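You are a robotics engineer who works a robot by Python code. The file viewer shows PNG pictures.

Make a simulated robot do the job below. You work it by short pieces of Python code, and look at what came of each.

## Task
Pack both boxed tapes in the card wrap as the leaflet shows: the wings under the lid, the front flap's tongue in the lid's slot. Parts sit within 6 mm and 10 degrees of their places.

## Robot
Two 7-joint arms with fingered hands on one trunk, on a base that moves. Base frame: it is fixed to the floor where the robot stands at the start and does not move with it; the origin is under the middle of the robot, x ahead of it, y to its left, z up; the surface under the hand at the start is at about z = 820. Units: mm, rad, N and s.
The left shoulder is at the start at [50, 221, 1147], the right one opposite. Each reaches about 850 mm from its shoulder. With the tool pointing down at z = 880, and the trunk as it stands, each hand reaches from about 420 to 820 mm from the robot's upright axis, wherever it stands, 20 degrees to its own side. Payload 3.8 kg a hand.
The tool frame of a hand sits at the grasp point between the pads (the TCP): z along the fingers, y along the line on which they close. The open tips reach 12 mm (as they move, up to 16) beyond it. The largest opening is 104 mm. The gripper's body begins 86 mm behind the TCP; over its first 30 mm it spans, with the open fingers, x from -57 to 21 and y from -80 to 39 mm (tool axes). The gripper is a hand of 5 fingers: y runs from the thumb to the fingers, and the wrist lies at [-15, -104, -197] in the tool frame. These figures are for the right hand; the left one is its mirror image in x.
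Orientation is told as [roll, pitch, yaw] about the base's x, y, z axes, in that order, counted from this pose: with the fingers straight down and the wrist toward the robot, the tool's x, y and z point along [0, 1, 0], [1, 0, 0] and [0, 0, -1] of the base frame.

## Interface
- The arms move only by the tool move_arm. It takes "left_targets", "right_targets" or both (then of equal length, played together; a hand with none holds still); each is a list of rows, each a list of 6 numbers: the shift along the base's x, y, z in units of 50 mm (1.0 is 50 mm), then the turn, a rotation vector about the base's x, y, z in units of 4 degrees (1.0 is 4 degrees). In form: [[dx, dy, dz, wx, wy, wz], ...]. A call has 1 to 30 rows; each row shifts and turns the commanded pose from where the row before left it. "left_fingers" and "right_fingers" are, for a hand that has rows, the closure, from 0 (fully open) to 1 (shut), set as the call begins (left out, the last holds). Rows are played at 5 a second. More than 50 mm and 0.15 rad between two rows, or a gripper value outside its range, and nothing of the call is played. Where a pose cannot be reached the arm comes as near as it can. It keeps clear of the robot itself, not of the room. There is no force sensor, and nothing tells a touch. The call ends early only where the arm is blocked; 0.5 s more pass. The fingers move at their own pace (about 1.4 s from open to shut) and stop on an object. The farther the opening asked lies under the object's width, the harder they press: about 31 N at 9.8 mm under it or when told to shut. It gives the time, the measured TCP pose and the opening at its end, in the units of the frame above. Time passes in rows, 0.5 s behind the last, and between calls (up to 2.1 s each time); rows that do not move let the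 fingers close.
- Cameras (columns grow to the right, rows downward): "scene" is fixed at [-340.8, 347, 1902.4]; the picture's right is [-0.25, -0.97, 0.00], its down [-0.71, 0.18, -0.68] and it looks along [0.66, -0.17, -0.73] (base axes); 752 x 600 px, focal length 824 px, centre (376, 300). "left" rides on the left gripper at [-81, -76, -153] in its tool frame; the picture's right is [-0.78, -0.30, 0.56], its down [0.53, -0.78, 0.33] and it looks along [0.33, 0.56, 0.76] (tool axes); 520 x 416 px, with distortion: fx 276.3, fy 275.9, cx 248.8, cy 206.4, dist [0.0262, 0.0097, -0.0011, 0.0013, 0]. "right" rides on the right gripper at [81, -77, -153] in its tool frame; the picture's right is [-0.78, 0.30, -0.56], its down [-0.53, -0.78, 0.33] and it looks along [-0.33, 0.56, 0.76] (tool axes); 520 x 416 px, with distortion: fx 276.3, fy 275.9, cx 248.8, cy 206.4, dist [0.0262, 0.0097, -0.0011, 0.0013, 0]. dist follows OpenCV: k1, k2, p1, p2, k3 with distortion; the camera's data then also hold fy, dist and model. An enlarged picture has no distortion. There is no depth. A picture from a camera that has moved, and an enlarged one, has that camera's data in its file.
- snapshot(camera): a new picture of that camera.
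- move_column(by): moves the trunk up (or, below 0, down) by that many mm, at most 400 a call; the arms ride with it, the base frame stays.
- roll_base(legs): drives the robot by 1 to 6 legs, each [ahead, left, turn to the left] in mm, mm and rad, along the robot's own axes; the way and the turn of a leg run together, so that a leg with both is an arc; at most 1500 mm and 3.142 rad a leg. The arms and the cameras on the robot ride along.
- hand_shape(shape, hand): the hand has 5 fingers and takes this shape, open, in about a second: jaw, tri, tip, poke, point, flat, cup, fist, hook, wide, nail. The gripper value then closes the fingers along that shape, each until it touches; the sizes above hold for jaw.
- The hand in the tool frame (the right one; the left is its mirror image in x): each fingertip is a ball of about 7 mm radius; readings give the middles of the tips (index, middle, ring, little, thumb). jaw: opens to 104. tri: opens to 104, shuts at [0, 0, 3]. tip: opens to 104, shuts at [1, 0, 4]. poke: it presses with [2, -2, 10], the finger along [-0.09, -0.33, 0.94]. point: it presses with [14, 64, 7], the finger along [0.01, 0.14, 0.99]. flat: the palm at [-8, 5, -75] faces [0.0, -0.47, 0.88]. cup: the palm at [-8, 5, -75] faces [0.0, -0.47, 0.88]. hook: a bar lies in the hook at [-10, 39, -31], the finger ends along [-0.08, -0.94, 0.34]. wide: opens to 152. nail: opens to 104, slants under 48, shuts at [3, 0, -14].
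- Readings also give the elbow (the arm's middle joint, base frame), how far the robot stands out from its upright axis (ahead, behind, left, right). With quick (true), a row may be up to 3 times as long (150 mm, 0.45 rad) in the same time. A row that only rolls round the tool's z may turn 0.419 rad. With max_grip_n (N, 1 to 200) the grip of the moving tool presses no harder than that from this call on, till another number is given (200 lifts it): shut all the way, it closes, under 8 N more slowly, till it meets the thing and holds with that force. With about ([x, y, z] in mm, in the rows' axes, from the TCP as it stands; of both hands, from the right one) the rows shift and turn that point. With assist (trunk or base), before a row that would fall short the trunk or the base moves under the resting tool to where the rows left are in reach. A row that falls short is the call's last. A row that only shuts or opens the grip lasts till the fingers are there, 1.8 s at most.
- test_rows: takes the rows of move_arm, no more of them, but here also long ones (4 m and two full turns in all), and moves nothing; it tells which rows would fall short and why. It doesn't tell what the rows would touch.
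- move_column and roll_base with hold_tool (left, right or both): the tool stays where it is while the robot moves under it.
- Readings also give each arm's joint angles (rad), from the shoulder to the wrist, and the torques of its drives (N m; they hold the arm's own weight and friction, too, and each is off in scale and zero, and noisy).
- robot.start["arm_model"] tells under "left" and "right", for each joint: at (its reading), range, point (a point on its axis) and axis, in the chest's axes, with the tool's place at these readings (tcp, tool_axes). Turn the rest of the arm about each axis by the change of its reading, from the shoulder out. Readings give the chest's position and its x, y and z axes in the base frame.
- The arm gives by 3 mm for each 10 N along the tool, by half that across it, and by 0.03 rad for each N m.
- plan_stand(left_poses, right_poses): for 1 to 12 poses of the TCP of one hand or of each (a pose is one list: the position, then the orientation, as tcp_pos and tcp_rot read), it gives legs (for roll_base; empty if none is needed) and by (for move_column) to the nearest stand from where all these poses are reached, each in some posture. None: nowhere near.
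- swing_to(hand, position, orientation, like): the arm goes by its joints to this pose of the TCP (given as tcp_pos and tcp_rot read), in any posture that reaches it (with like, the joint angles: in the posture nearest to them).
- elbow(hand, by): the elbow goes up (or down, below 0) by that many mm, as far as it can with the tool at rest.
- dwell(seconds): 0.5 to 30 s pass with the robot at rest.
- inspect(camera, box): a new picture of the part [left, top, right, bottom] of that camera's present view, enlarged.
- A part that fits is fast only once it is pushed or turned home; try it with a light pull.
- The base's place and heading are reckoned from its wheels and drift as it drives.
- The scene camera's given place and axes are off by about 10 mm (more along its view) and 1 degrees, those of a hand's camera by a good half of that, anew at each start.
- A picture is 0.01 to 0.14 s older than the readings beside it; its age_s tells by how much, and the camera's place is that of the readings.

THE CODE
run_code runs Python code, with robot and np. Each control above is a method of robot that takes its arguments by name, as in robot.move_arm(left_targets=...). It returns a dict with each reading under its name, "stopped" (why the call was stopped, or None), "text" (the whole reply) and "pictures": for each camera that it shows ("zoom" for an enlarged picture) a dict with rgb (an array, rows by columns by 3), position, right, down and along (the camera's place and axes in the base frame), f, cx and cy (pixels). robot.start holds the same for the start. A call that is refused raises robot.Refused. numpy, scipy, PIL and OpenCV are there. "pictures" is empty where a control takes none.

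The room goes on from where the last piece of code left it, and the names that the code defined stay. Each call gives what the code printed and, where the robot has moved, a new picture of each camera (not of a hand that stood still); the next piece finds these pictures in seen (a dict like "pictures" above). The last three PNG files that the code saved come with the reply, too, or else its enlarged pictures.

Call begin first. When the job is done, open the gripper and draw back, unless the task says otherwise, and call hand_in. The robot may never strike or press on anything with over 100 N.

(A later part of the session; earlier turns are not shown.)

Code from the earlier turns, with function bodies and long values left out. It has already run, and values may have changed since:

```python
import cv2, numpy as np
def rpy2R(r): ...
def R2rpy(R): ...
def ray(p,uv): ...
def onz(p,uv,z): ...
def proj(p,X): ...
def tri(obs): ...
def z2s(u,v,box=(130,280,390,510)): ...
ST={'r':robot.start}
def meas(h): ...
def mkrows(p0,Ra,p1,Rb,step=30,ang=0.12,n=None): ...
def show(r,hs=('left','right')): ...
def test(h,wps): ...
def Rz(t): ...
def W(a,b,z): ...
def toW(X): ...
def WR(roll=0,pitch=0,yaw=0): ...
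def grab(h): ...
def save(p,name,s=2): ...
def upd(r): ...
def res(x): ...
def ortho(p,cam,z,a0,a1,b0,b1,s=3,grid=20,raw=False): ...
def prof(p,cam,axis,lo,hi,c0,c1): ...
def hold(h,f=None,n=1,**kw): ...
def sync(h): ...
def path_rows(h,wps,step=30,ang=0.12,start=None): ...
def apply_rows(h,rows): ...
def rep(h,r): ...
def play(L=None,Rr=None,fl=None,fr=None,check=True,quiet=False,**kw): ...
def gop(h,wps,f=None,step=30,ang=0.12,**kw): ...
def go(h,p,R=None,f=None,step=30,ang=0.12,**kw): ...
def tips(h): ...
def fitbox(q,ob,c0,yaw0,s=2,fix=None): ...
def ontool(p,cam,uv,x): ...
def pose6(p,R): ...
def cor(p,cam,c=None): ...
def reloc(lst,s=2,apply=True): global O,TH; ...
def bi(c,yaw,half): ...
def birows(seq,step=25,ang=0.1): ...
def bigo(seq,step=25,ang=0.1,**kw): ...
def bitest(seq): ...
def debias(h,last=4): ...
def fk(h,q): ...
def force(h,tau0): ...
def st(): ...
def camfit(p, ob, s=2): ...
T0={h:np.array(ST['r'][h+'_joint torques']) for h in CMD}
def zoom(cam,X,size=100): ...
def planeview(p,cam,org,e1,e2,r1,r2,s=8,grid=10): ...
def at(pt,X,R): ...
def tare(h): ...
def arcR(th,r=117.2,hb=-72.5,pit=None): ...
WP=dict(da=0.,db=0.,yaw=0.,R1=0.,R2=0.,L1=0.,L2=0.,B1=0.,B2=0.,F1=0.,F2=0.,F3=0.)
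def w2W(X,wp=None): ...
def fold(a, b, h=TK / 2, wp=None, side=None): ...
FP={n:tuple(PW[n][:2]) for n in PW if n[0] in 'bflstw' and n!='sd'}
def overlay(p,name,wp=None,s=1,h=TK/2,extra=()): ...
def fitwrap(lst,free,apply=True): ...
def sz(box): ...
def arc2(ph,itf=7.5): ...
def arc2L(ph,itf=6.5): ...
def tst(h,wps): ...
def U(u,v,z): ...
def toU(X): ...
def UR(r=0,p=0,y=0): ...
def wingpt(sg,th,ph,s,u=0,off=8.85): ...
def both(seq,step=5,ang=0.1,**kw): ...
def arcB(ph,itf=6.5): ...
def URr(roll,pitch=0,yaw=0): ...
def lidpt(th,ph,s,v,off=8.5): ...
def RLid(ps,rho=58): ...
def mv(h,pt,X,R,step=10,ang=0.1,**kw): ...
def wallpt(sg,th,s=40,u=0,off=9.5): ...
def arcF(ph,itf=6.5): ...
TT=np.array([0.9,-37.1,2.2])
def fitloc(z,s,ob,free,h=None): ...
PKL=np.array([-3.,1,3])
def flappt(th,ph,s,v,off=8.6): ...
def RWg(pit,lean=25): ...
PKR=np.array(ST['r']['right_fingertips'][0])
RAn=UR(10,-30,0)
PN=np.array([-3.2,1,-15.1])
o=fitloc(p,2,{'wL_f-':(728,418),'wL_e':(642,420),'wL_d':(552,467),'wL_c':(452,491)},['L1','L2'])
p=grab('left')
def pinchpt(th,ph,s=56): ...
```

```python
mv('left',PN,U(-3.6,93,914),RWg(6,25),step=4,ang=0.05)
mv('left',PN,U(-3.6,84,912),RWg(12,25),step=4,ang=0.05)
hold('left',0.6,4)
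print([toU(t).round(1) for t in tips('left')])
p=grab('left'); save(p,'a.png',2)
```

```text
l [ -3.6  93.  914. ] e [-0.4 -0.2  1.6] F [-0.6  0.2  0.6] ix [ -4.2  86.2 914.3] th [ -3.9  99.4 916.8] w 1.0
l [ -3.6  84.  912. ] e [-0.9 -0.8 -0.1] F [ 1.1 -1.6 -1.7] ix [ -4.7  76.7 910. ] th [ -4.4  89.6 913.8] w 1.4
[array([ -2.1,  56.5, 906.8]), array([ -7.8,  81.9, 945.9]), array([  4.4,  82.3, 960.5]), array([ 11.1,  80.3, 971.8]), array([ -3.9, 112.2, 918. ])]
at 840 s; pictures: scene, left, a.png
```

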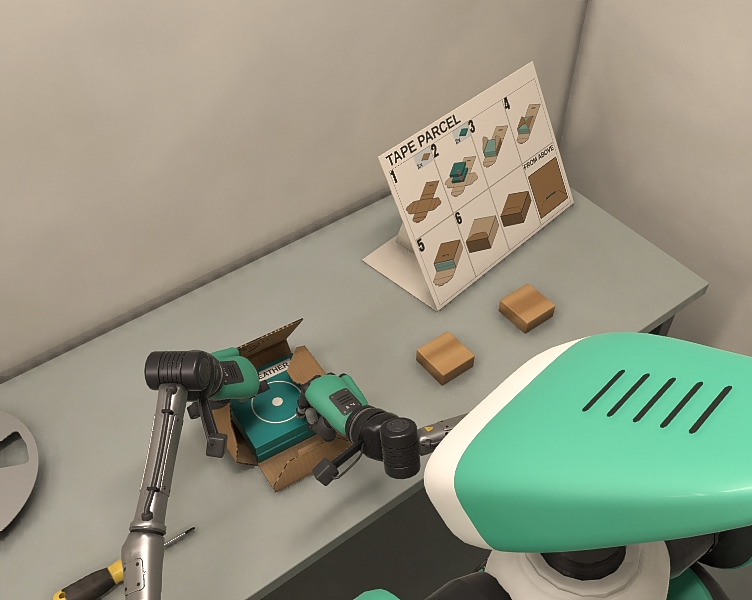

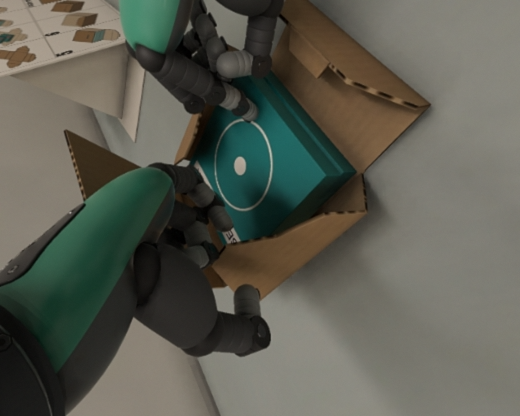

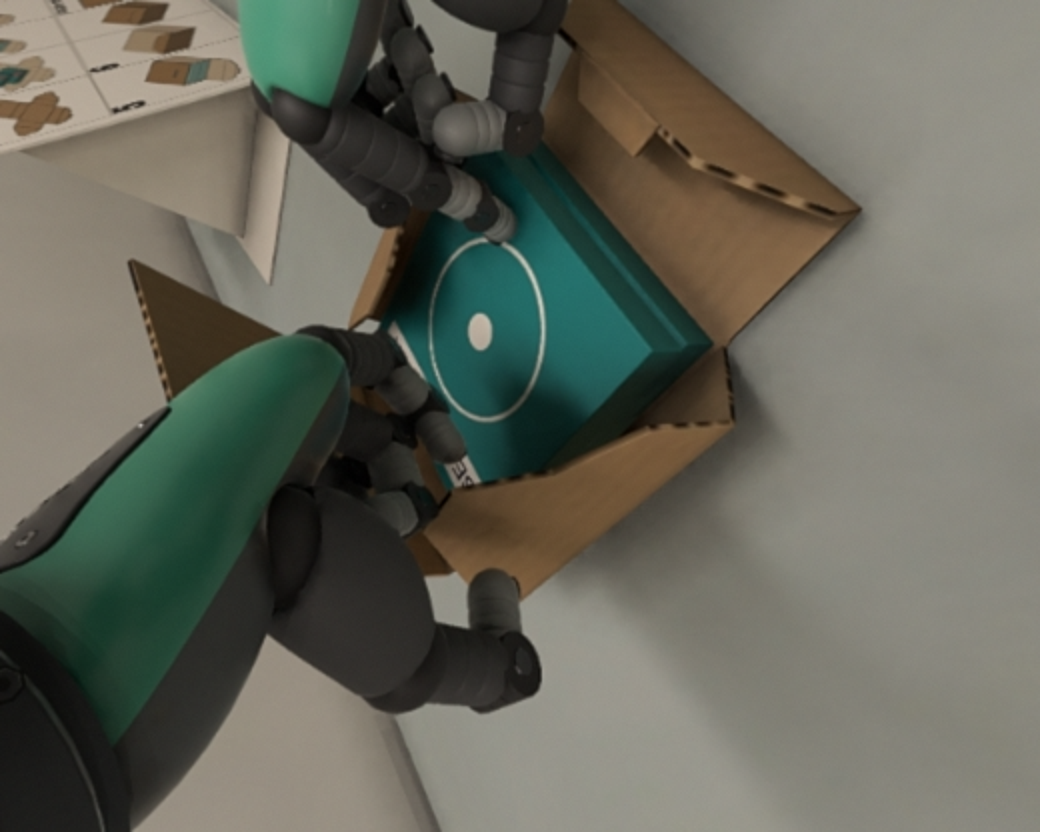

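```python
mv('left',PN,U(-3.6,86,950),RWg(12,25),step=8,ang=0.05)
p=grab('left'); save(p,'a.png',2)
```

```text
l [ -3.6  86.  950. ] e [-0.4  1.1  1.1] F [ 2.6 -1.8 -0.7] ix [ -1.8  60.5 946.1] th [ -3.6 116.2 957.3] w 42.0
at 841 s; pictures: scene, left, a.png
```

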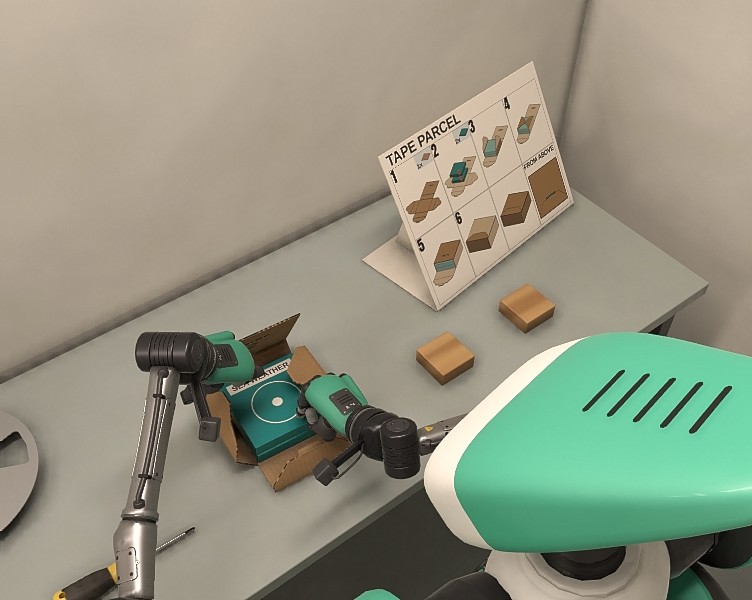

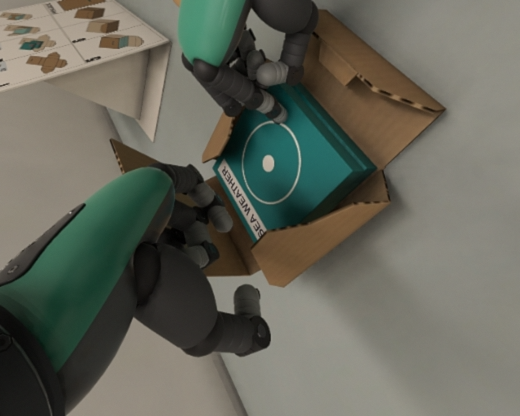

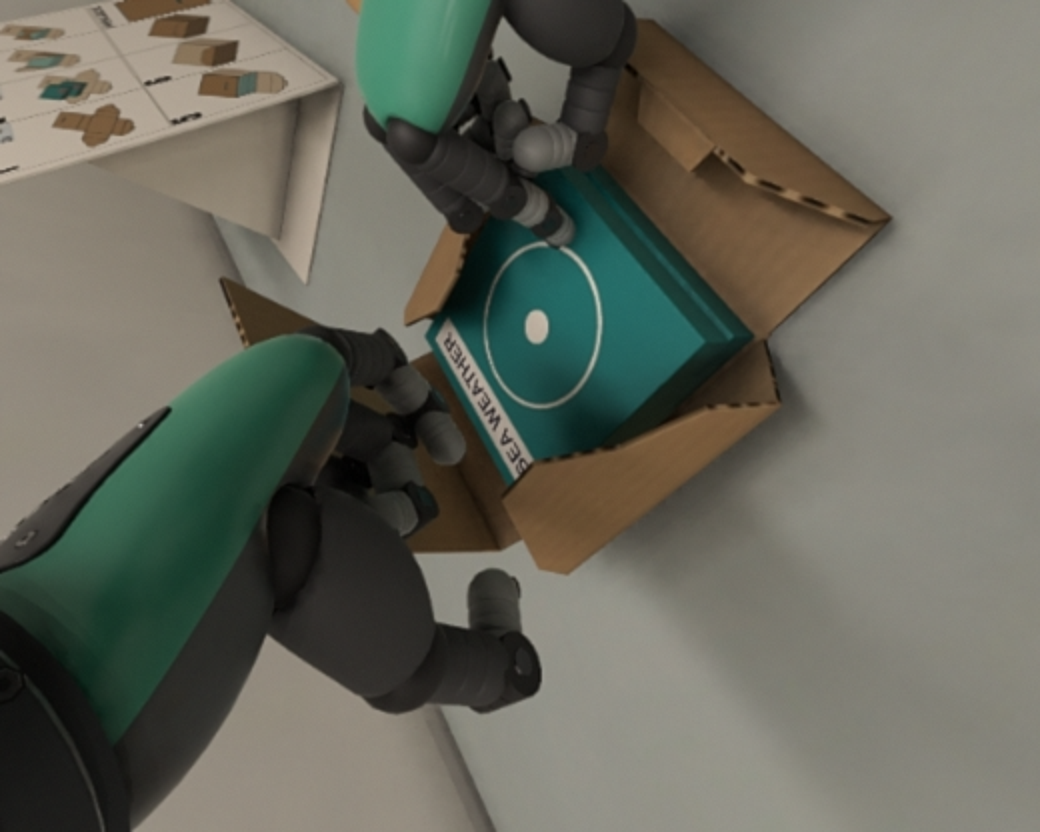

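```python
o=fitloc(p,2,{'wL_f-':(779,402),'wL_e':(700,405),'wL_d':(618,446),'wL_c':(530,463),'wL_cF-':(567,574)},['L1','L2'])
mv('left',PN,U(-20,110,955),RWg(8,25),step=8,ang=0.05)
mv('left',PN,U(-20,160,960),RWg(0,25),step=12,ang=0.05)
p=grab('left'); save(p,'a.png',2)
z=sz([185,290,395,500])
```

```text
{'L1': 48.0, 'L2': 57.9} res mm [ 0.5 -3.2  3.  -2.6  1.  -1.5  1.4  0.5  0.1 -3. ]
l [-20. 110. 955.] e [-2.5 -0.3  0.7] F [ 1.6 -0.2 -1.3] ix [-20.2  82.6 952.4] th [-22.1 138.9 959.9] w 42.0
l [-20. 160. 960.] e [-1.1  2.2  0.5] F [-0.8  1.5 -1. ] ix [-18.9 135.  961.1] th [-20.9 191.8 960.6] w 42.0
at 844 s; pictures: scene, left, a.png
```

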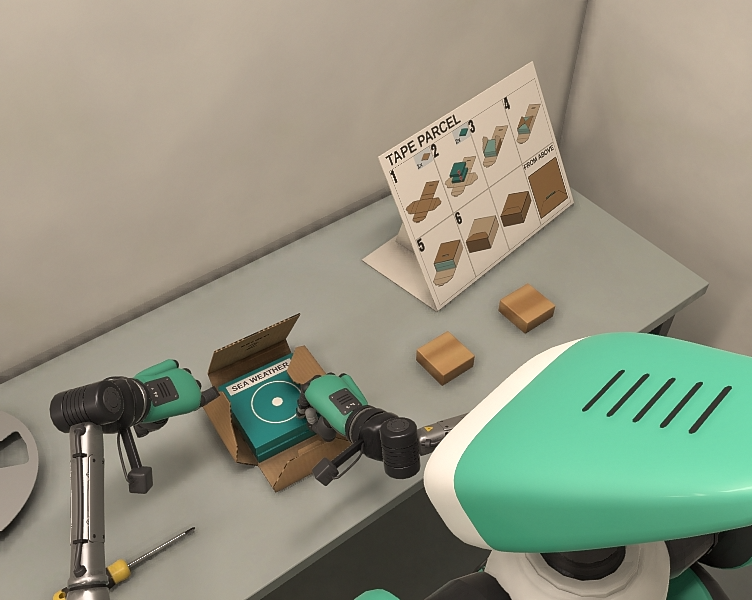

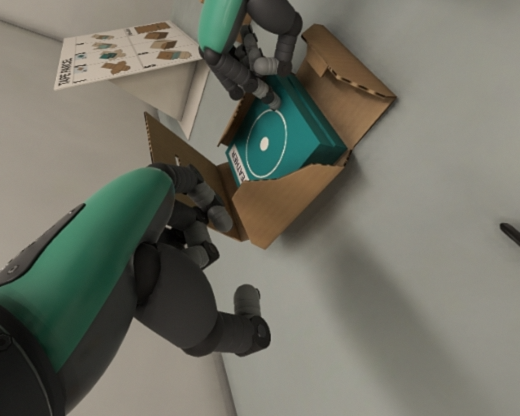

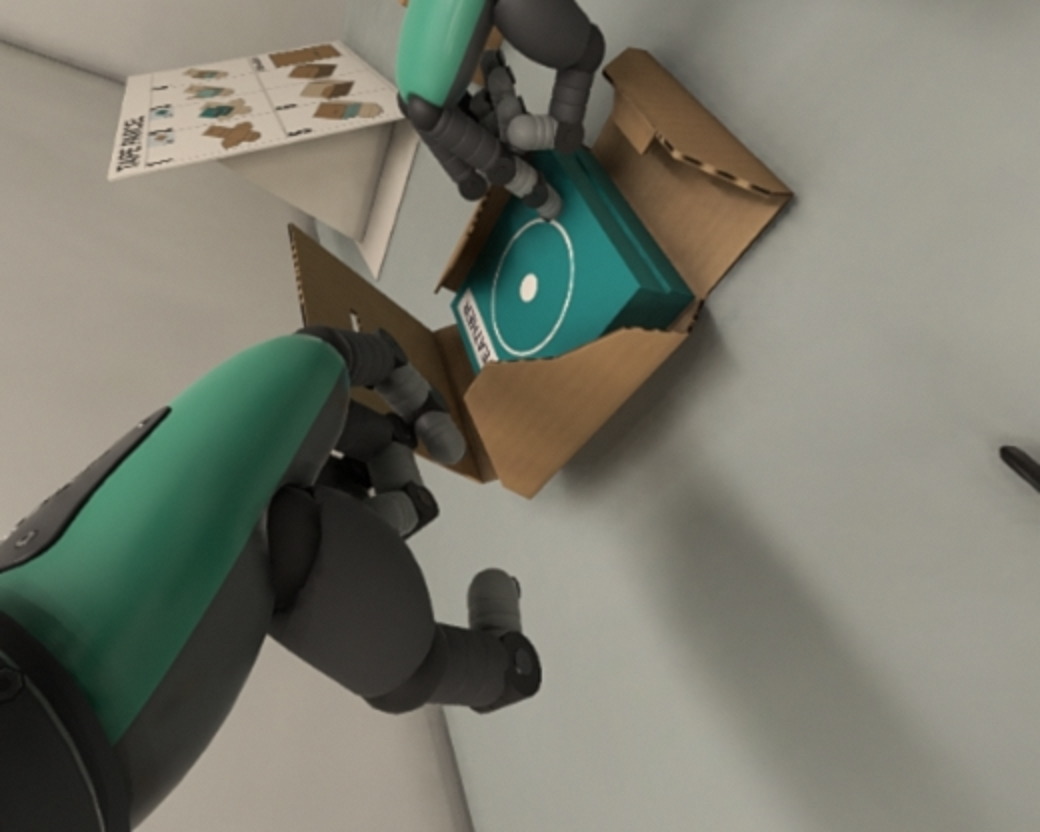

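```python
WP['L1']=48; WP['L2']=60
mv('left',PN,U(-20,190,960),RWg(0,25),step=15,ang=0.05)
upd(robot.hand_shape(shape='poke',hand='left'))
hold('left',1.0,1,max_grip_n=25)
print(np.array(ST['r']['left_fingertips']), PKL)
RPL=UR(-35,-10,0)
tst('left',[at(PKL,U(-10,170,930),RPL),at(PKL,U(-5,125,846),RPL),at(PKL,U(-5,78,861),RPL),at(PKL,U(-5,40,880),RPL)])
mv('left',PKL,U(-10,170,930),RPL,step=15,ang=0.12)
tare('left')
p=grab('left'); save(p,'a.png',2)
```

```text
l [-20. 190. 960.] e [-1.2  0.7  1.2] F [-2.8  2.7 -0.6] ix [-18.9 163.5 961.8] th [-20.9 220.3 961.3] w 42.0
[[ -2.   -0.2   3.3]
 [  9.4  -3.8 -46.9]
 [ 24.7  -7.1 -55.1]
 [ 37.6  -8.9 -61.8]
 [ -7.   -2.8 -41.6]] [-3.  1.  3.]
every row is in reach
l [-10. 170. 930.] e [0.8 0.2 1.6] F [-10.6   7.3   0.4] ix [ -9.1 169.4 931.3] th [-19.8 193.  968.2] w 0.0
at 851 s; pictures: scene, left, a.png
```

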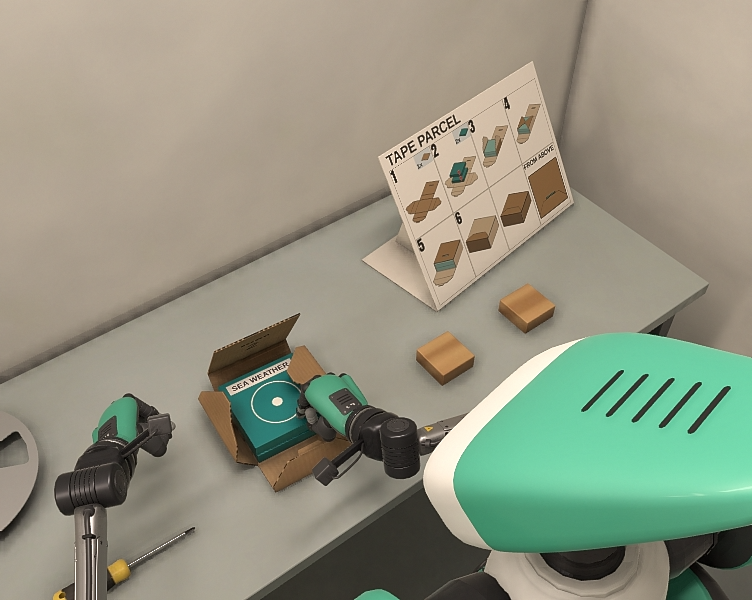

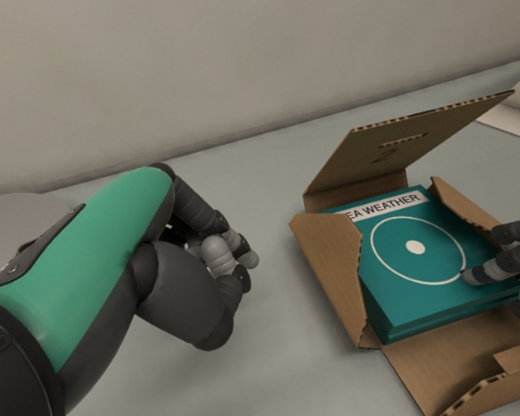

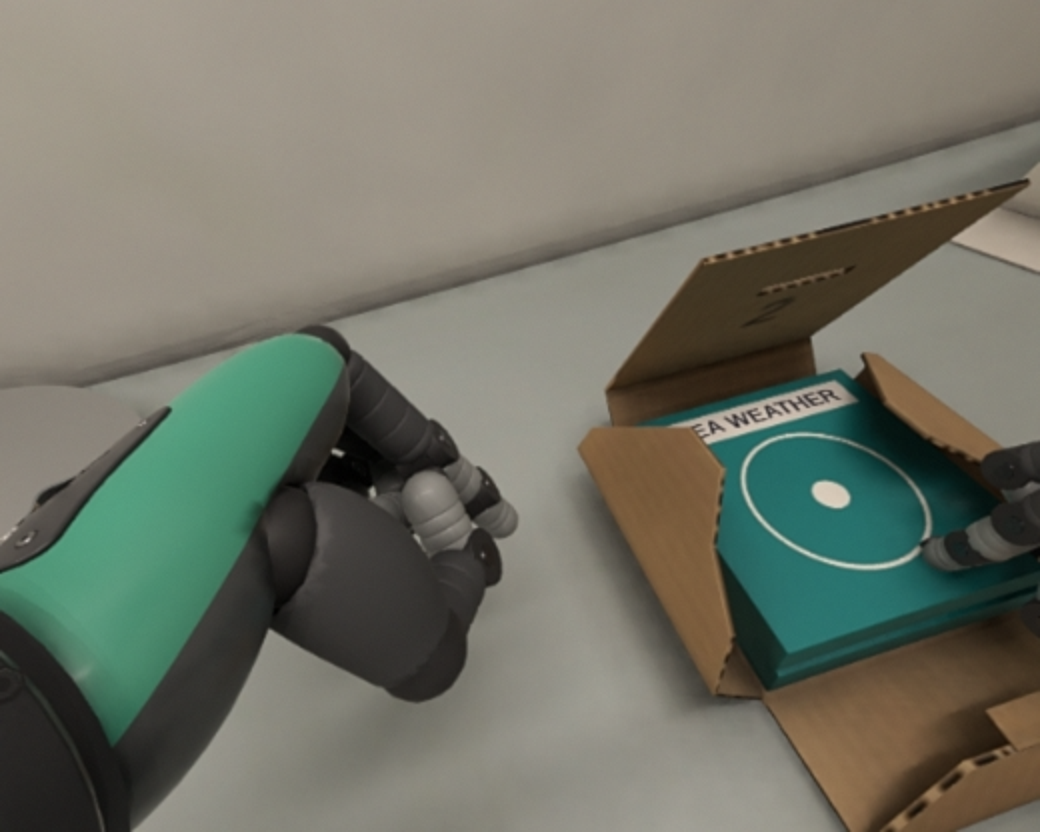

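```python
fitwrap([(p,2,{'lidL':(704,262),'lidR':(1028,181),'l_cL':(607,388),'l_cR':(812,336)})],['B1','B2'])
mv('left',PKL,U(-3,135,880),RPL,step=15)
mv('left',PKL,U(-3,122,848),RPL,step=10); tare('left')
for th in [50,60,70,80,88,92]:
    mv('left',PKL,wallpt(1,th,40,-3,8.5),RPL,step=5)
    if np.linalg.norm(force('left',T0['left']))>12: break
p=grab('left'); save(p,'a.png',2)
```

```text
{'B1': 49.9, 'B2': 67.4} res mm [ 0.8 -0.4 -0.2  0.2  0.9  2.1 -0.5  0.5]
l [ -3. 135. 880.] e [-0.9  0.9  1.8] F [ 0.2 -2.1  0.4] ix [ -3.9 135.  881.5] th [-14.6 158.4 918.4] w 0.0
l [ -3. 122. 848.] e [1.1 0.1 1.6] F [-2.  -1.1  0.8] ix [ -1.8 121.3 849.3] th [-12.5 144.7 886.2] w 0.0
l [ -3.  103.6 846.3] e [0.8 0.9 1.7] F [ 1.8 -2.3 -0.9] ix [ -2.2 103.7 847.7] th [-12.9 127.1 884.6] w 0.0
l [ -3.   98.8 851.5] e [0.1 0.9 1.9] F [-0.1 -0.9  0.6] ix [ -2.8 101.  852.2] th [-13.7 122.3 890. ] w 0.0
l [ -3.   93.1 855.8] e [-1.1  1.4  0.8] F [ 3.5 -3.5 -0.5] ix [ -4.1  95.6 855.4] th [-14.8 116.9 893.2] w 0.0
l [ -3.   86.7 859.1] e [-0.3  0.6  1.2] F [ 3.8 -4.9 -0.4] ix [ -4.   88.4 859.7] th [-13.9 109.8 896.8] w 0.0
l [ -3.   81.3 860.8] e [-1.1  0.9  1. ] F [ 1.4 -4.8  0.4] ix [ -4.9  83.1 861.3] th [-14.8 104.6 898.4] w 0.0
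l [ -3.   78.5 861.4] e [-1.5  1.5  0.3] F [ 1.7 -7.8  0.1] ix [ -6.6  79.9 861.2] th [-16.1 102.2 898.6] w 0.0
at 859 s; pictures: scene, left, a.png
```

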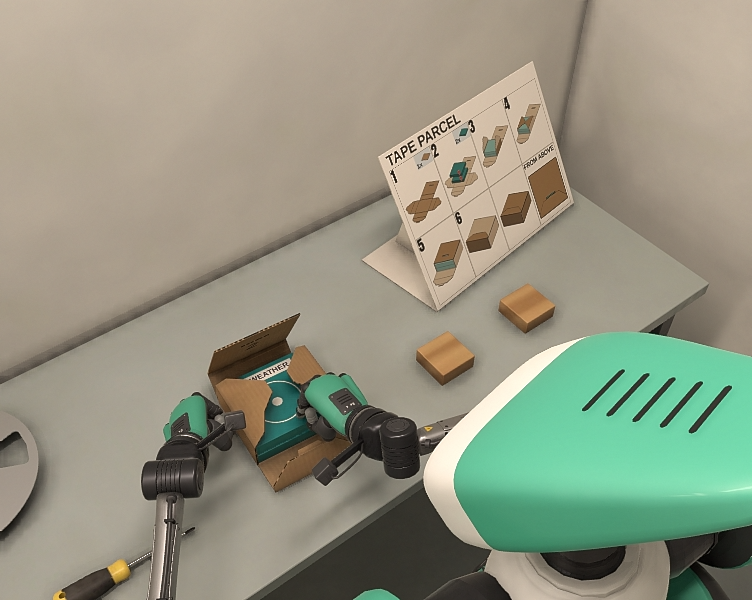

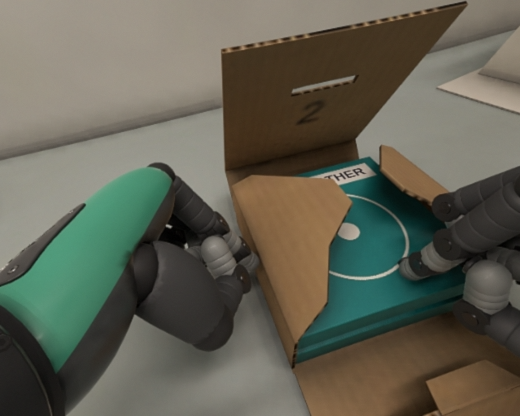

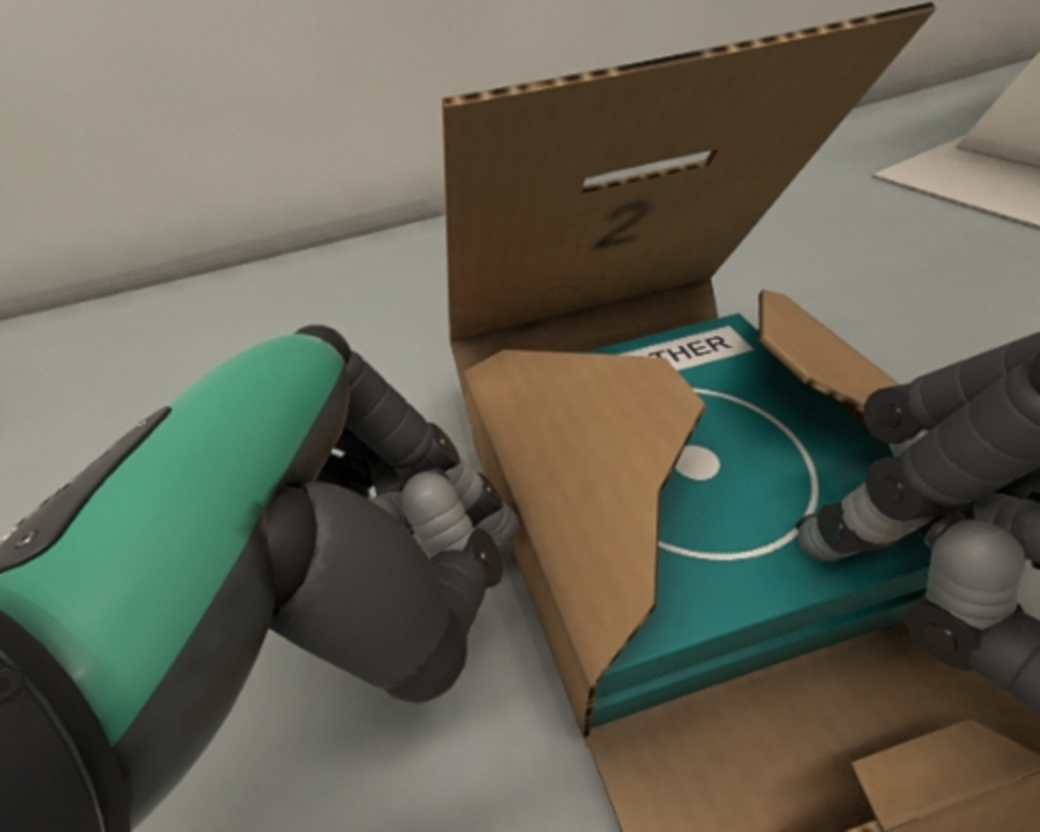

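```python
upd(robot.dwell(seconds=15))
print(force('left',T0['left']).round(1), force('right',T0['right']).round(1))
p=grab('left')
WP['L1']=90
fitwrap([(p,2,{'lidL':(444,103),'lidR':(935,8),'l_cL':(452,340),'l_cR':(711,279),'wL_f-':(588,688),'wL_e-':(654,606),'wL_d-':(660,490),'wL_c-':(702,402),'wL_b-':(668,360),'wL_cF-':(465,374),'bNL':(590,733)})],['da','db','yaw','B1','B2','L1','L2'],apply=False)
fitwrap([(p,2,{'wL_f-':(588,688),'wL_e-':(654,606),'wL_d-':(660,490),'wL_c-':(702,402),'wL_b-':(668,360),'wL_cF-':(465,374),'bNL':(590,733)})],['L1','L2'])
overlay(p,'a.png',s=2)
```

```text
[ 3.2 -6.4 -1.3] [  1.5   0.5 -13.5]
{'da': -19.0, 'db': -16.5, 'yaw': -4.3, 'B1': 55.1, 'B2': 62.2, 'L1': 90.5, 'L2': 61.8} res mm [ 1.4 -0.1 -0.4  0.   0.1  1.8  0.7  0.3  1.1 -1.3  0.  -0.9 -1.   0.5  0.3  0.7 -0.9  0.  -0.2  0.1 -0.8  0.7]
{'L1': 89.0, 'L2': 61.6} res mm [ 1.7  0.3  0.4  0.3 -0.8  1.1  0.4  0.5 -1.  -0.3 -0.   1.   1.2  1.9]
at 874 s; pictures: scene, a.png
```

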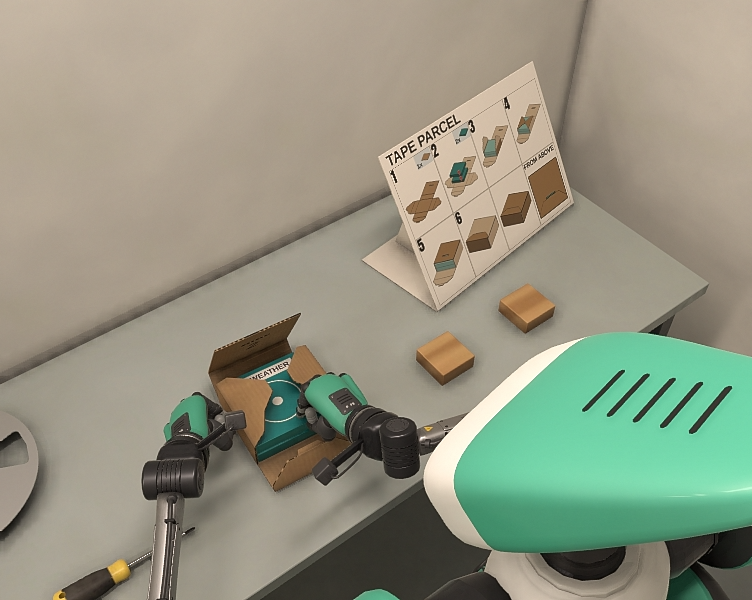

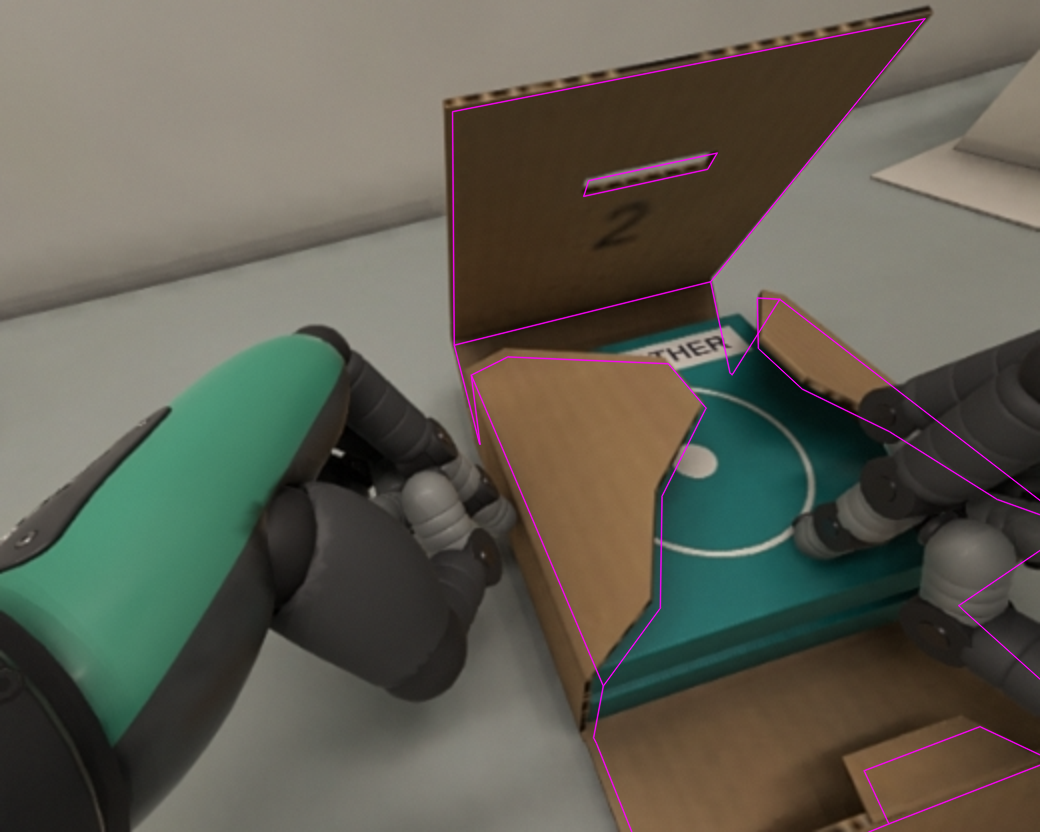

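```python
mv('left',PKL,U(-3,97,862),RPL,step=6)
mv('left',PKL,U(-3,97,885),RPL,step=8)
mv('left',PKL,wingpt(1,70,62,25,-3,13),RPL,step=8); tare('left')
for th,ph in [(75,67),(80,73),(85,79),(88,85),(90,90)]:
    mv('left',PKL,wingpt(1,th,ph,25,-3,8.5),RPL,step=4)
    if np.linalg.norm(force('left',T0['left']))>14: break
p=grab('left'); save(p,'a.png',2)
```

```text
l [ -3.  97. 862.] e [-0.3 -0.8  3.6] F [ 4.5 -3.5 -1.3] ix [ -3.8  97.2 865.6] th [-13.8 118.7 902.8] w 0.0
l [ -3.  97. 885.] e [-0.3 -0.4  2.1] F [ 5.  -3.6 -1.7] ix [ -3.8  97.5 887.1] th [-13.8 119.  924.3] w 0.0
l [ -3.   80.6 893.3] e [-0.4  0.5  2.6] F [ 4.2 -3.9 -0.9] ix [ -3.9  82.  895.8] th [-13.9 103.6 933. ] w 0.0
l [ -3.   69.3 889.3] e [-0.   0.8  2.5] F [ 1.8 -1.4 -1.4] ix [ -3.6  71.  891.8] th [-13.6  92.6 929. ] w 0.0
l [ -3.   61.3 887. ] e [-1.1 -0.5  2.9] F [-1.9  0.5  0.2] ix [ -4.6  61.6 889.9] th [-14.5  83.2 927.1] w 0.0
l [ -3.   53.9 883.7] e [-0.1  0.6  1. ] F [-1.2 -0.8 -1.6] ix [ -4.4  55.8 883.8] th [-13.6  77.  921.9] w 0.0
l [ -3.   49.3 880.3] e [-1.3  0.4  0.9] F [-0.7 -1.4 -1.9] ix [ -3.9  50.4 881.4] th [-14.8  72.1 918.4] w 0.0
l [ -3.   46.4 877.3] e [-1.2  0.4  2.5] F [-0.2 -2.  -2.9] ix [ -3.8  47.5 880. ] th [-14.8  69.2 917. ] w 0.0
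at 881 s; pictures: scene, left, a.png
```

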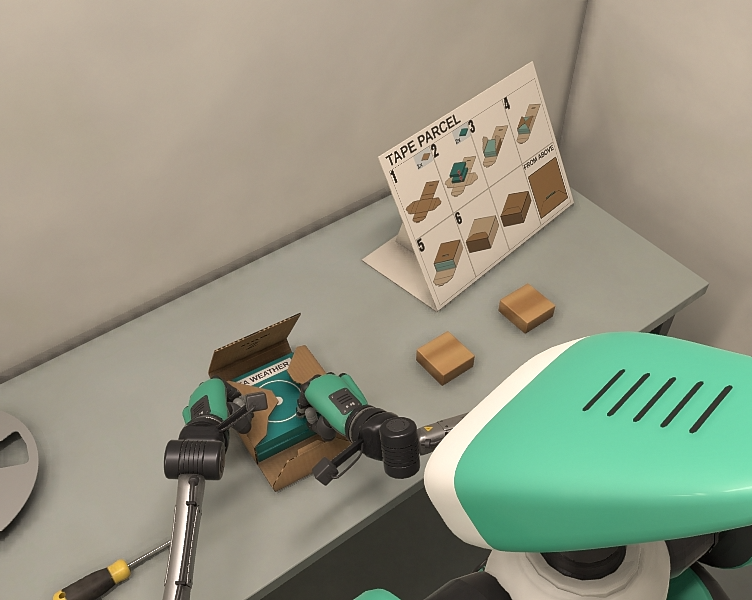

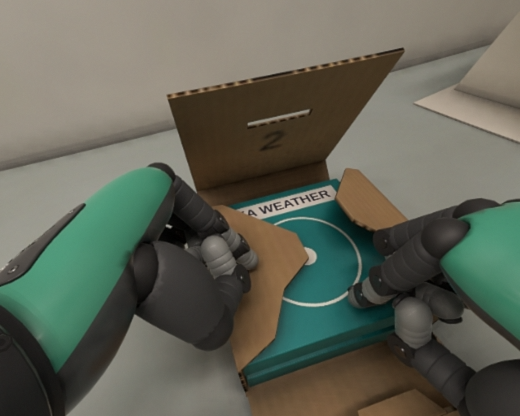

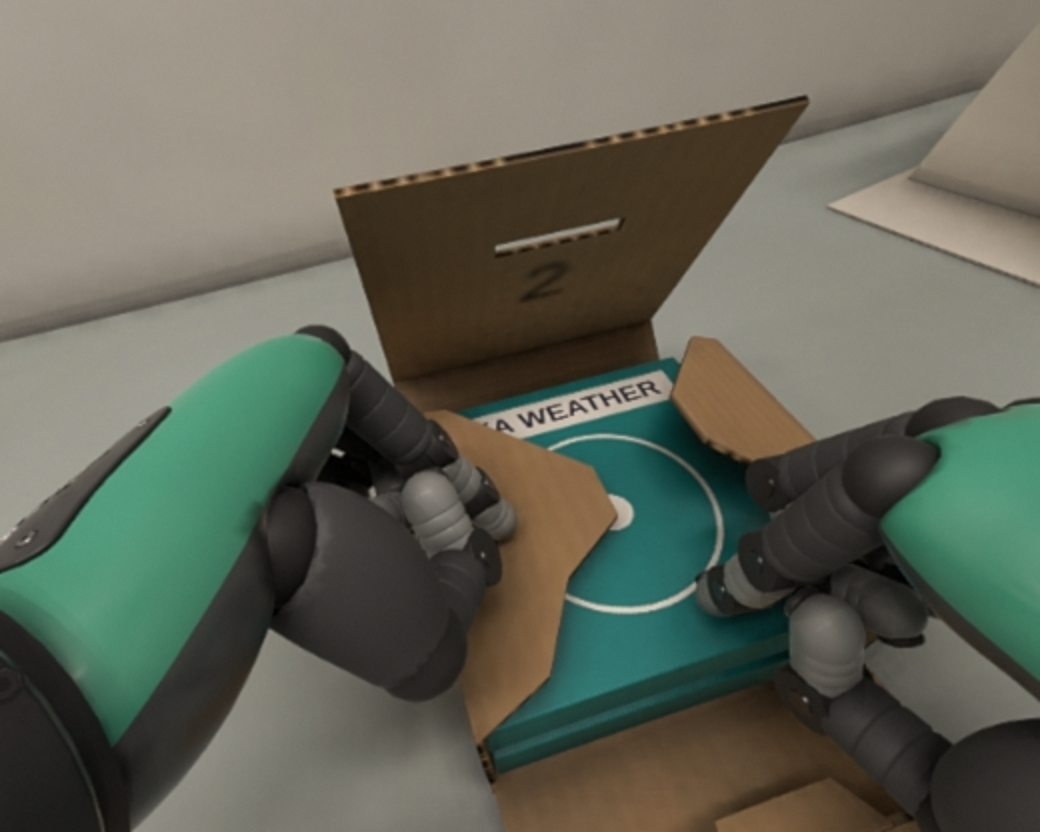

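```python
obL={'wL_f-':(476,745),'wL_e-':(549,679),'wL_d-':(568,579),'wL_c-':(617,515),'wL_b-':(592,465),'bNL':(497,777)}
o=fitloc(p,2,obL,['L1','L2'])
o=fitloc(p,2,obL,['L1','L2','db','da'])
```

```text
{'L1': 89.2, 'L2': 87.4} res mm [ 0.7  3.6  0.8  1.6  0.1  0.4  0.6 -0.9 -0.1  0.3 -0.1  6.5]
{'L1': 88.0, 'L2': 92.7, 'db': -19.3, 'da': -17.6} res mm [ 0.4 -0.4  0.4 -1.2 -0.4 -0.9 -0.4 -0.6 -0.8  1.1  0.7  1.8]
at 881 s; pictures: none, as the robot has not moved
```

```python
upd(robot.dwell(seconds=3))
mv('left',PKL,U(-3,62,892),RPL,step=6)
mv('left',PKL,U(-8,90,915),RPL,step=10)
mv('left',PKL,U(-20,130,930),RPL,step=15)
mv('right',PKR,U(-52,-14,872),RAn,step=5)
mv('right',PKR,U(-60,-10,900),RAn,step=10)
mv('right',PKR,U(-90,-20,950),RAn,step=15)
pl=grab('left'); save(pl,'a.png',2); pr=grab('right'); save(pr,'b.png',2)
```

```text
l [ -3.  62. 892.] e [ 0.1 -1.2  0.8] F [ 1.5 -0.9 -1.2] ix [ -2.5  62.1 891.6] th [-13.3  83.3 930. ] w 0.0
l [ -8.  90. 915.] e [ 0.5 -1.2  0.4] F [ 1.7  0.4 -0.6] ix [ -7.1  90.1 914.2] th [-17.9 111.4 952.6] w 0.0
l [-20. 130. 930.] e [2.4 1.3 0.9] F [-1.3  3.7  0. ] ix [-17.3 132.7 929.7] th [-28.2 154.  968.1] w 0.0
r [-52. -14. 872.] e [-0.3  0.7  1. ] F [ 0.3 -0.6  0. ] ix [-52.5 -12.5 872.7] th [-75.8 -16.7 909.1] w 0.0
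r [-60. -10. 900.] e [-1.8  1.2  0.6] F [ 1.   0.4 -0.1] ix [-62.2  -7.4 900.7] th [-85.3 -12.2 936.7] w 0.0
r [-90. -20. 950.] e [-0.9  0.6  1.9] F [ 2.5  1.4 -2.6] ix [-89.8 -18.  952.3] th [-114.3  -22.8  988. ] w 0.0
at 892 s; pictures: scene, right, left, a.png, b.png
```

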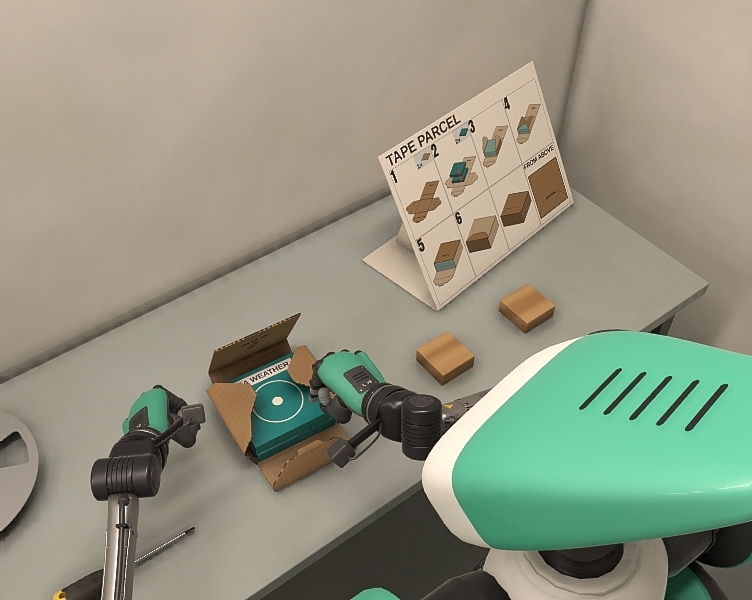

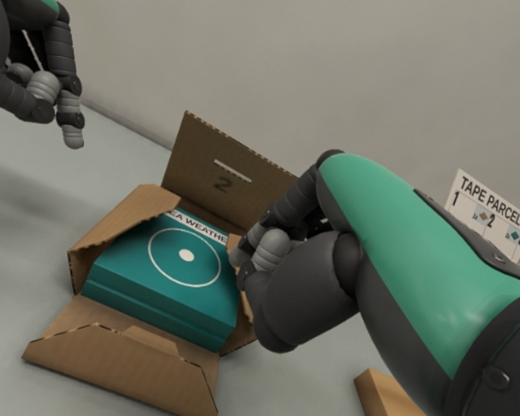

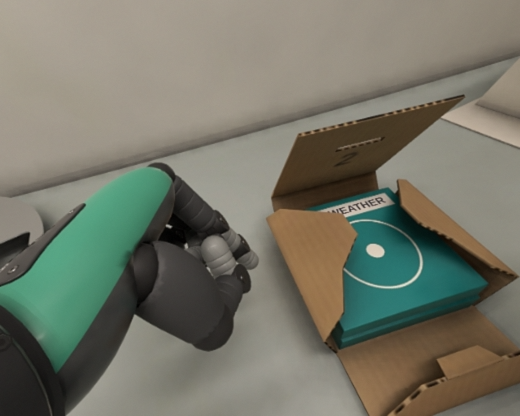

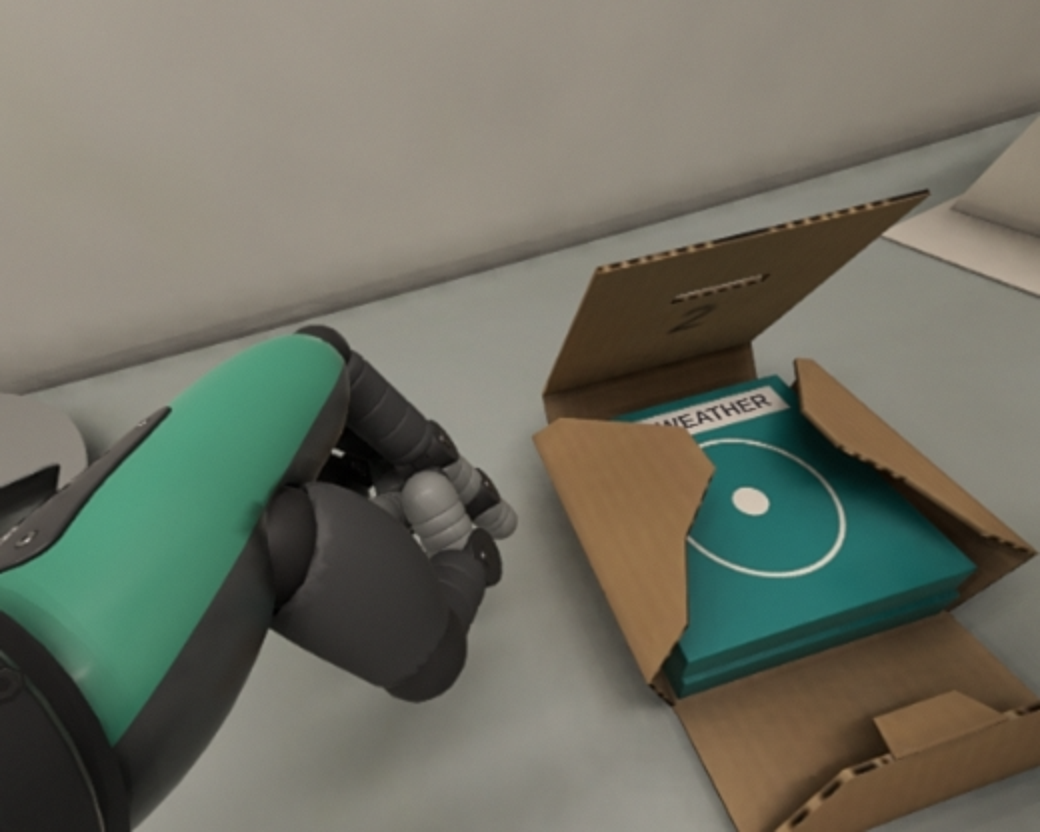

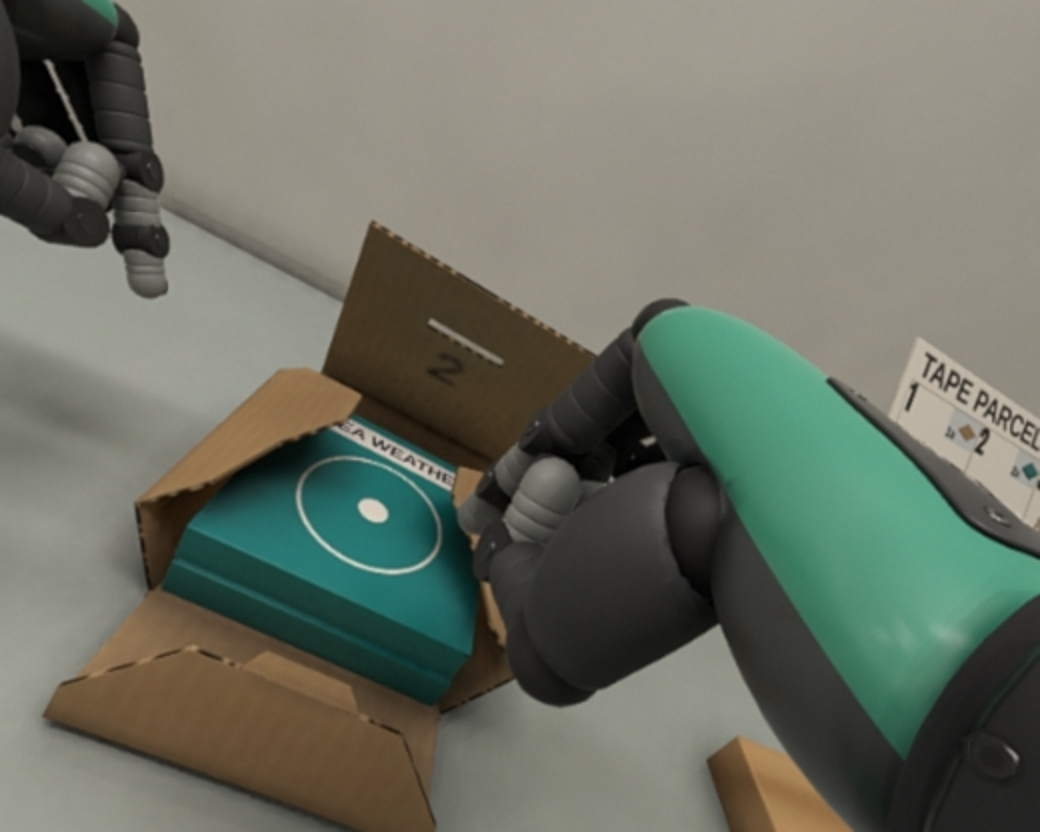

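```python
print({k:np.round(v,1).tolist() for k,v in FP.items() if k[0] in 'ftb'})
obl={'lidL':(595,271),'lidR':(929,192),'l_cL':(544,396),'l_cR':(750,343),'wL_f-':(649,682),'wL_e-':(686,625),'wL_d-':(685,539),'wL_c-':(714,467),'wL_b-':(686,428),'wL_cF-':(533,438),'bNL':(675,705),'bNR':(946,611),'wR_f-':(1034,552),'wR_cF-':(812,360)}
obr={'lidL':(372,222),'l_cL':(322,372),'wL_f-':(136,502),'wL_b-':(361,397),'bNL':(152,589),'bNR':(440,711)}
WP['L1']=72;WP['L2']=72
fitwrap([(pl,2,obl),(pr,2,obr)],['da','db','yaw','B1','B2','L1','L2','R1'])
overlay(pl,'a.png',s=2); overlay(pr,'b.png',s=2)
```

```text
{'bFL': [72.2, 68.6], 'bFR': [72.3, -74.8], 'bNL': [-66.0, 68.6], 'bNR': [-65.7, -74.8], 'f_a': [-134.2, -74.5], 'f_b': [-164.4, -43.3], 'f_c': [-164.4, 37.4], 'f_d': [-134.6, 68.0], 't_a': [-164.4, -25.0], 't_b': [-176.8, -19.8], 't_c': [-176.8, 14.0], 't_d': [-164.4, 19.0], 'f_cL': [-122.7, 68.3], 'f_cR': [-122.7, -74.3], 't_d2': [-164.7, 18.9], 't_a2': [-164.7, -24.9], 'f_cL2': [-123.0, 68.3], 'f_cR2': [-123.0, -74.3]}
{'da': -17.3, 'db': -18.3, 'yaw': -5.1, 'B1': 48.8, 'B2': 69.0, 'L1': 67.7, 'L2': 74.5, 'R1': 74.4} res mm [ 1.8 -0.7 -1.7  0.7  0.3 -1.5  0.6 -1.7 -0.2  0.2  1.1 -0.6  0.7 -0.5  1.5 -0.2  0.9  0.1 -0.1 -1.2  1.2 -0.6  4.9 -0.7  1.3  1.  -1.2 -0.2 -1.6 -0.7 -0.4
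 -4.2 -2.5 -2.2 -1.3 -1.1 -0.7 -2.6 -0.1 -2.3]
at 892 s; pictures: a.png, b.png
```

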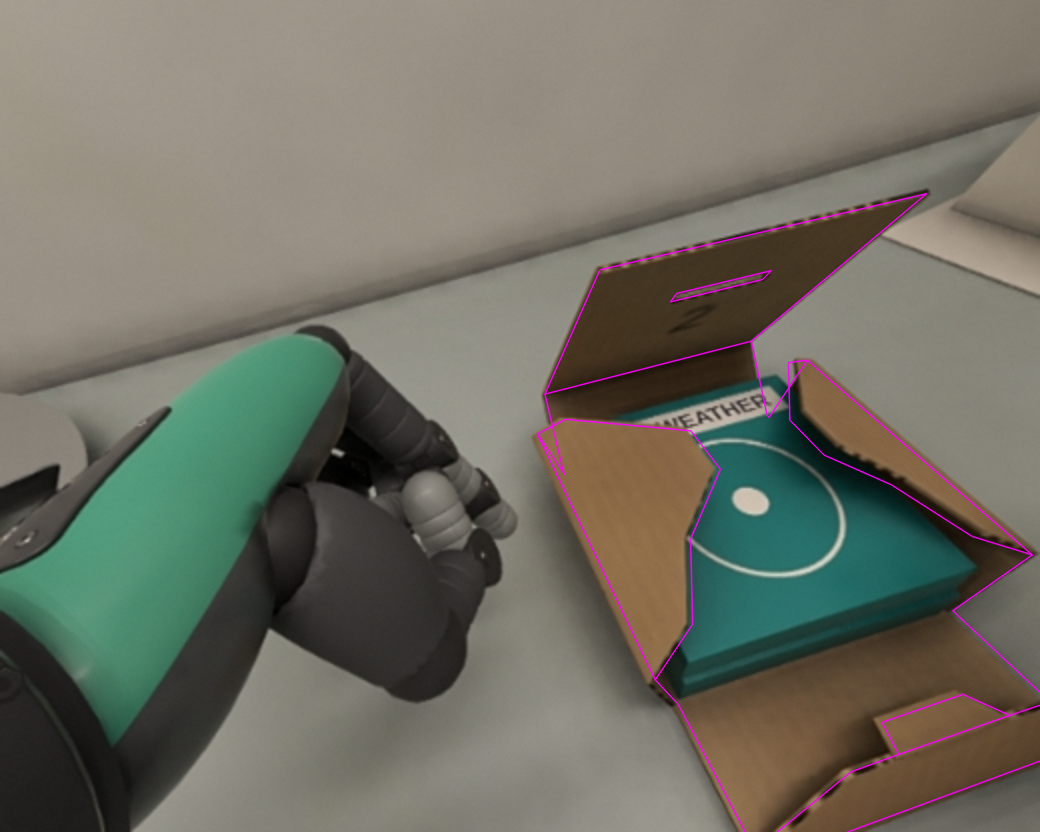

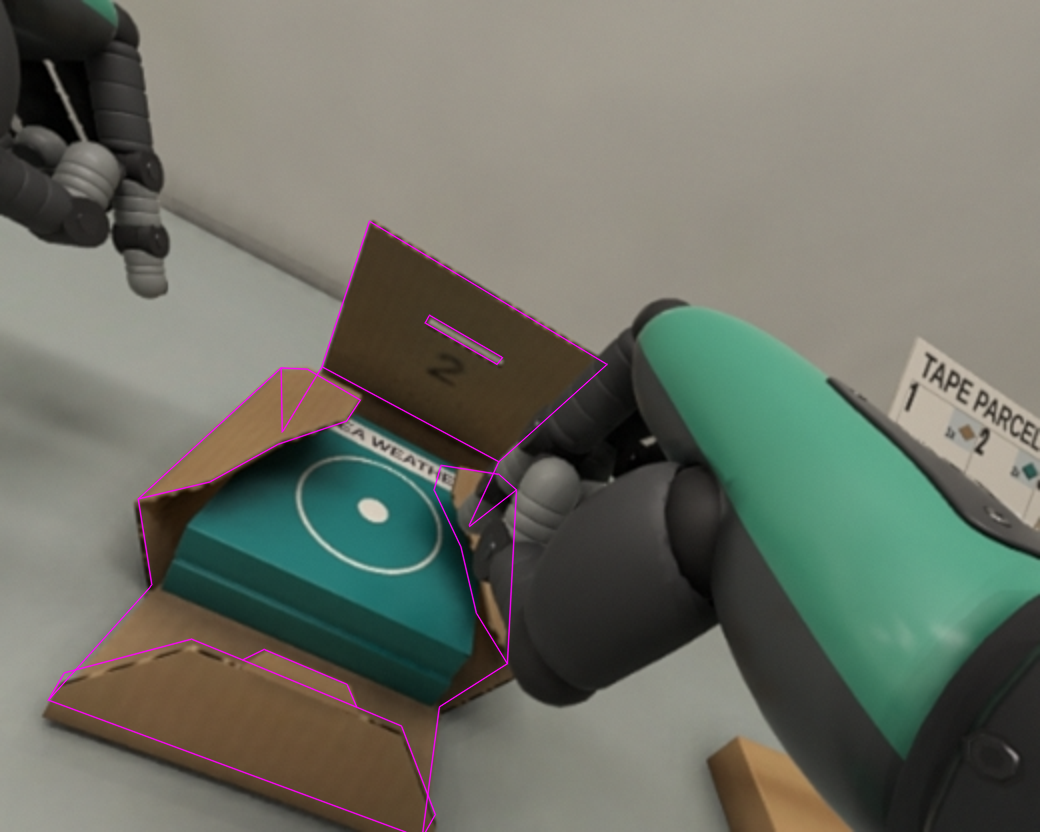

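```python
WP['R1']=72; WP['R2']=77
mv('left',PKL,U(-10,190,990),RPL,step=20)
upd(robot.hand_shape(shape='tip',hand='left'))
hold('left',0.45,3,max_grip_n=25)
print(np.array(ST['r']['left_fingertips']))
RC=UR(-25,17,-10)
wps=[at(TT,U(20,190,1000),RC),at(TT,U(100,150,990),RC),at(TT,U(100,13,960),RC),at(TT,lidpt(50,68,55,13,16),RC)]+[at(TT,lidpt(a,b,55,13),RC) for a,b in [(58,73),(67,78),(73,82),(79,87),(83,92),(85,95)]]
tst('left',wps)
for a,b in [(50,68),(58,73),(67,78),(73,82),(79,87),(83,92),(85,95)]: print(toU(np.array(lidpt(a,b,55,13))).round(1))
```

```text
l [-10. 190. 990.] e [-1.2 -0.5 -0.9] F [-3.5  6.1  0.2] ix [-10.9 190.7 987.9] th [ -22.   211.8 1026.3] w 0.0
[[  0.6  34.9   3.4]
 [  9.4  -3.8 -46.9]
 [ 24.7  -7.1 -55.1]
 [ 35.6  -8.  -61.8]
 [ -0.6 -36.9   2.9]]
left hand would fall short: row 2, 3, 4, 5 (row 2: the arm is stretched; short by 49.0 mm and 0.0 rad; another posture of the arm reaches the last pose; with assist the robot looks for a place from which the rows are in reach)
[ 85.5  13.  913.1]
[ 68.3  13.  911.8]
[ 50.7  13.  907. ]
[ 39.5  13.  901.3]
[ 29.2  13.  893.2]
[ 23.   13.  885.4]
[ 20.2  13.  880.9]
at 896 s; pictures: scene, left
```

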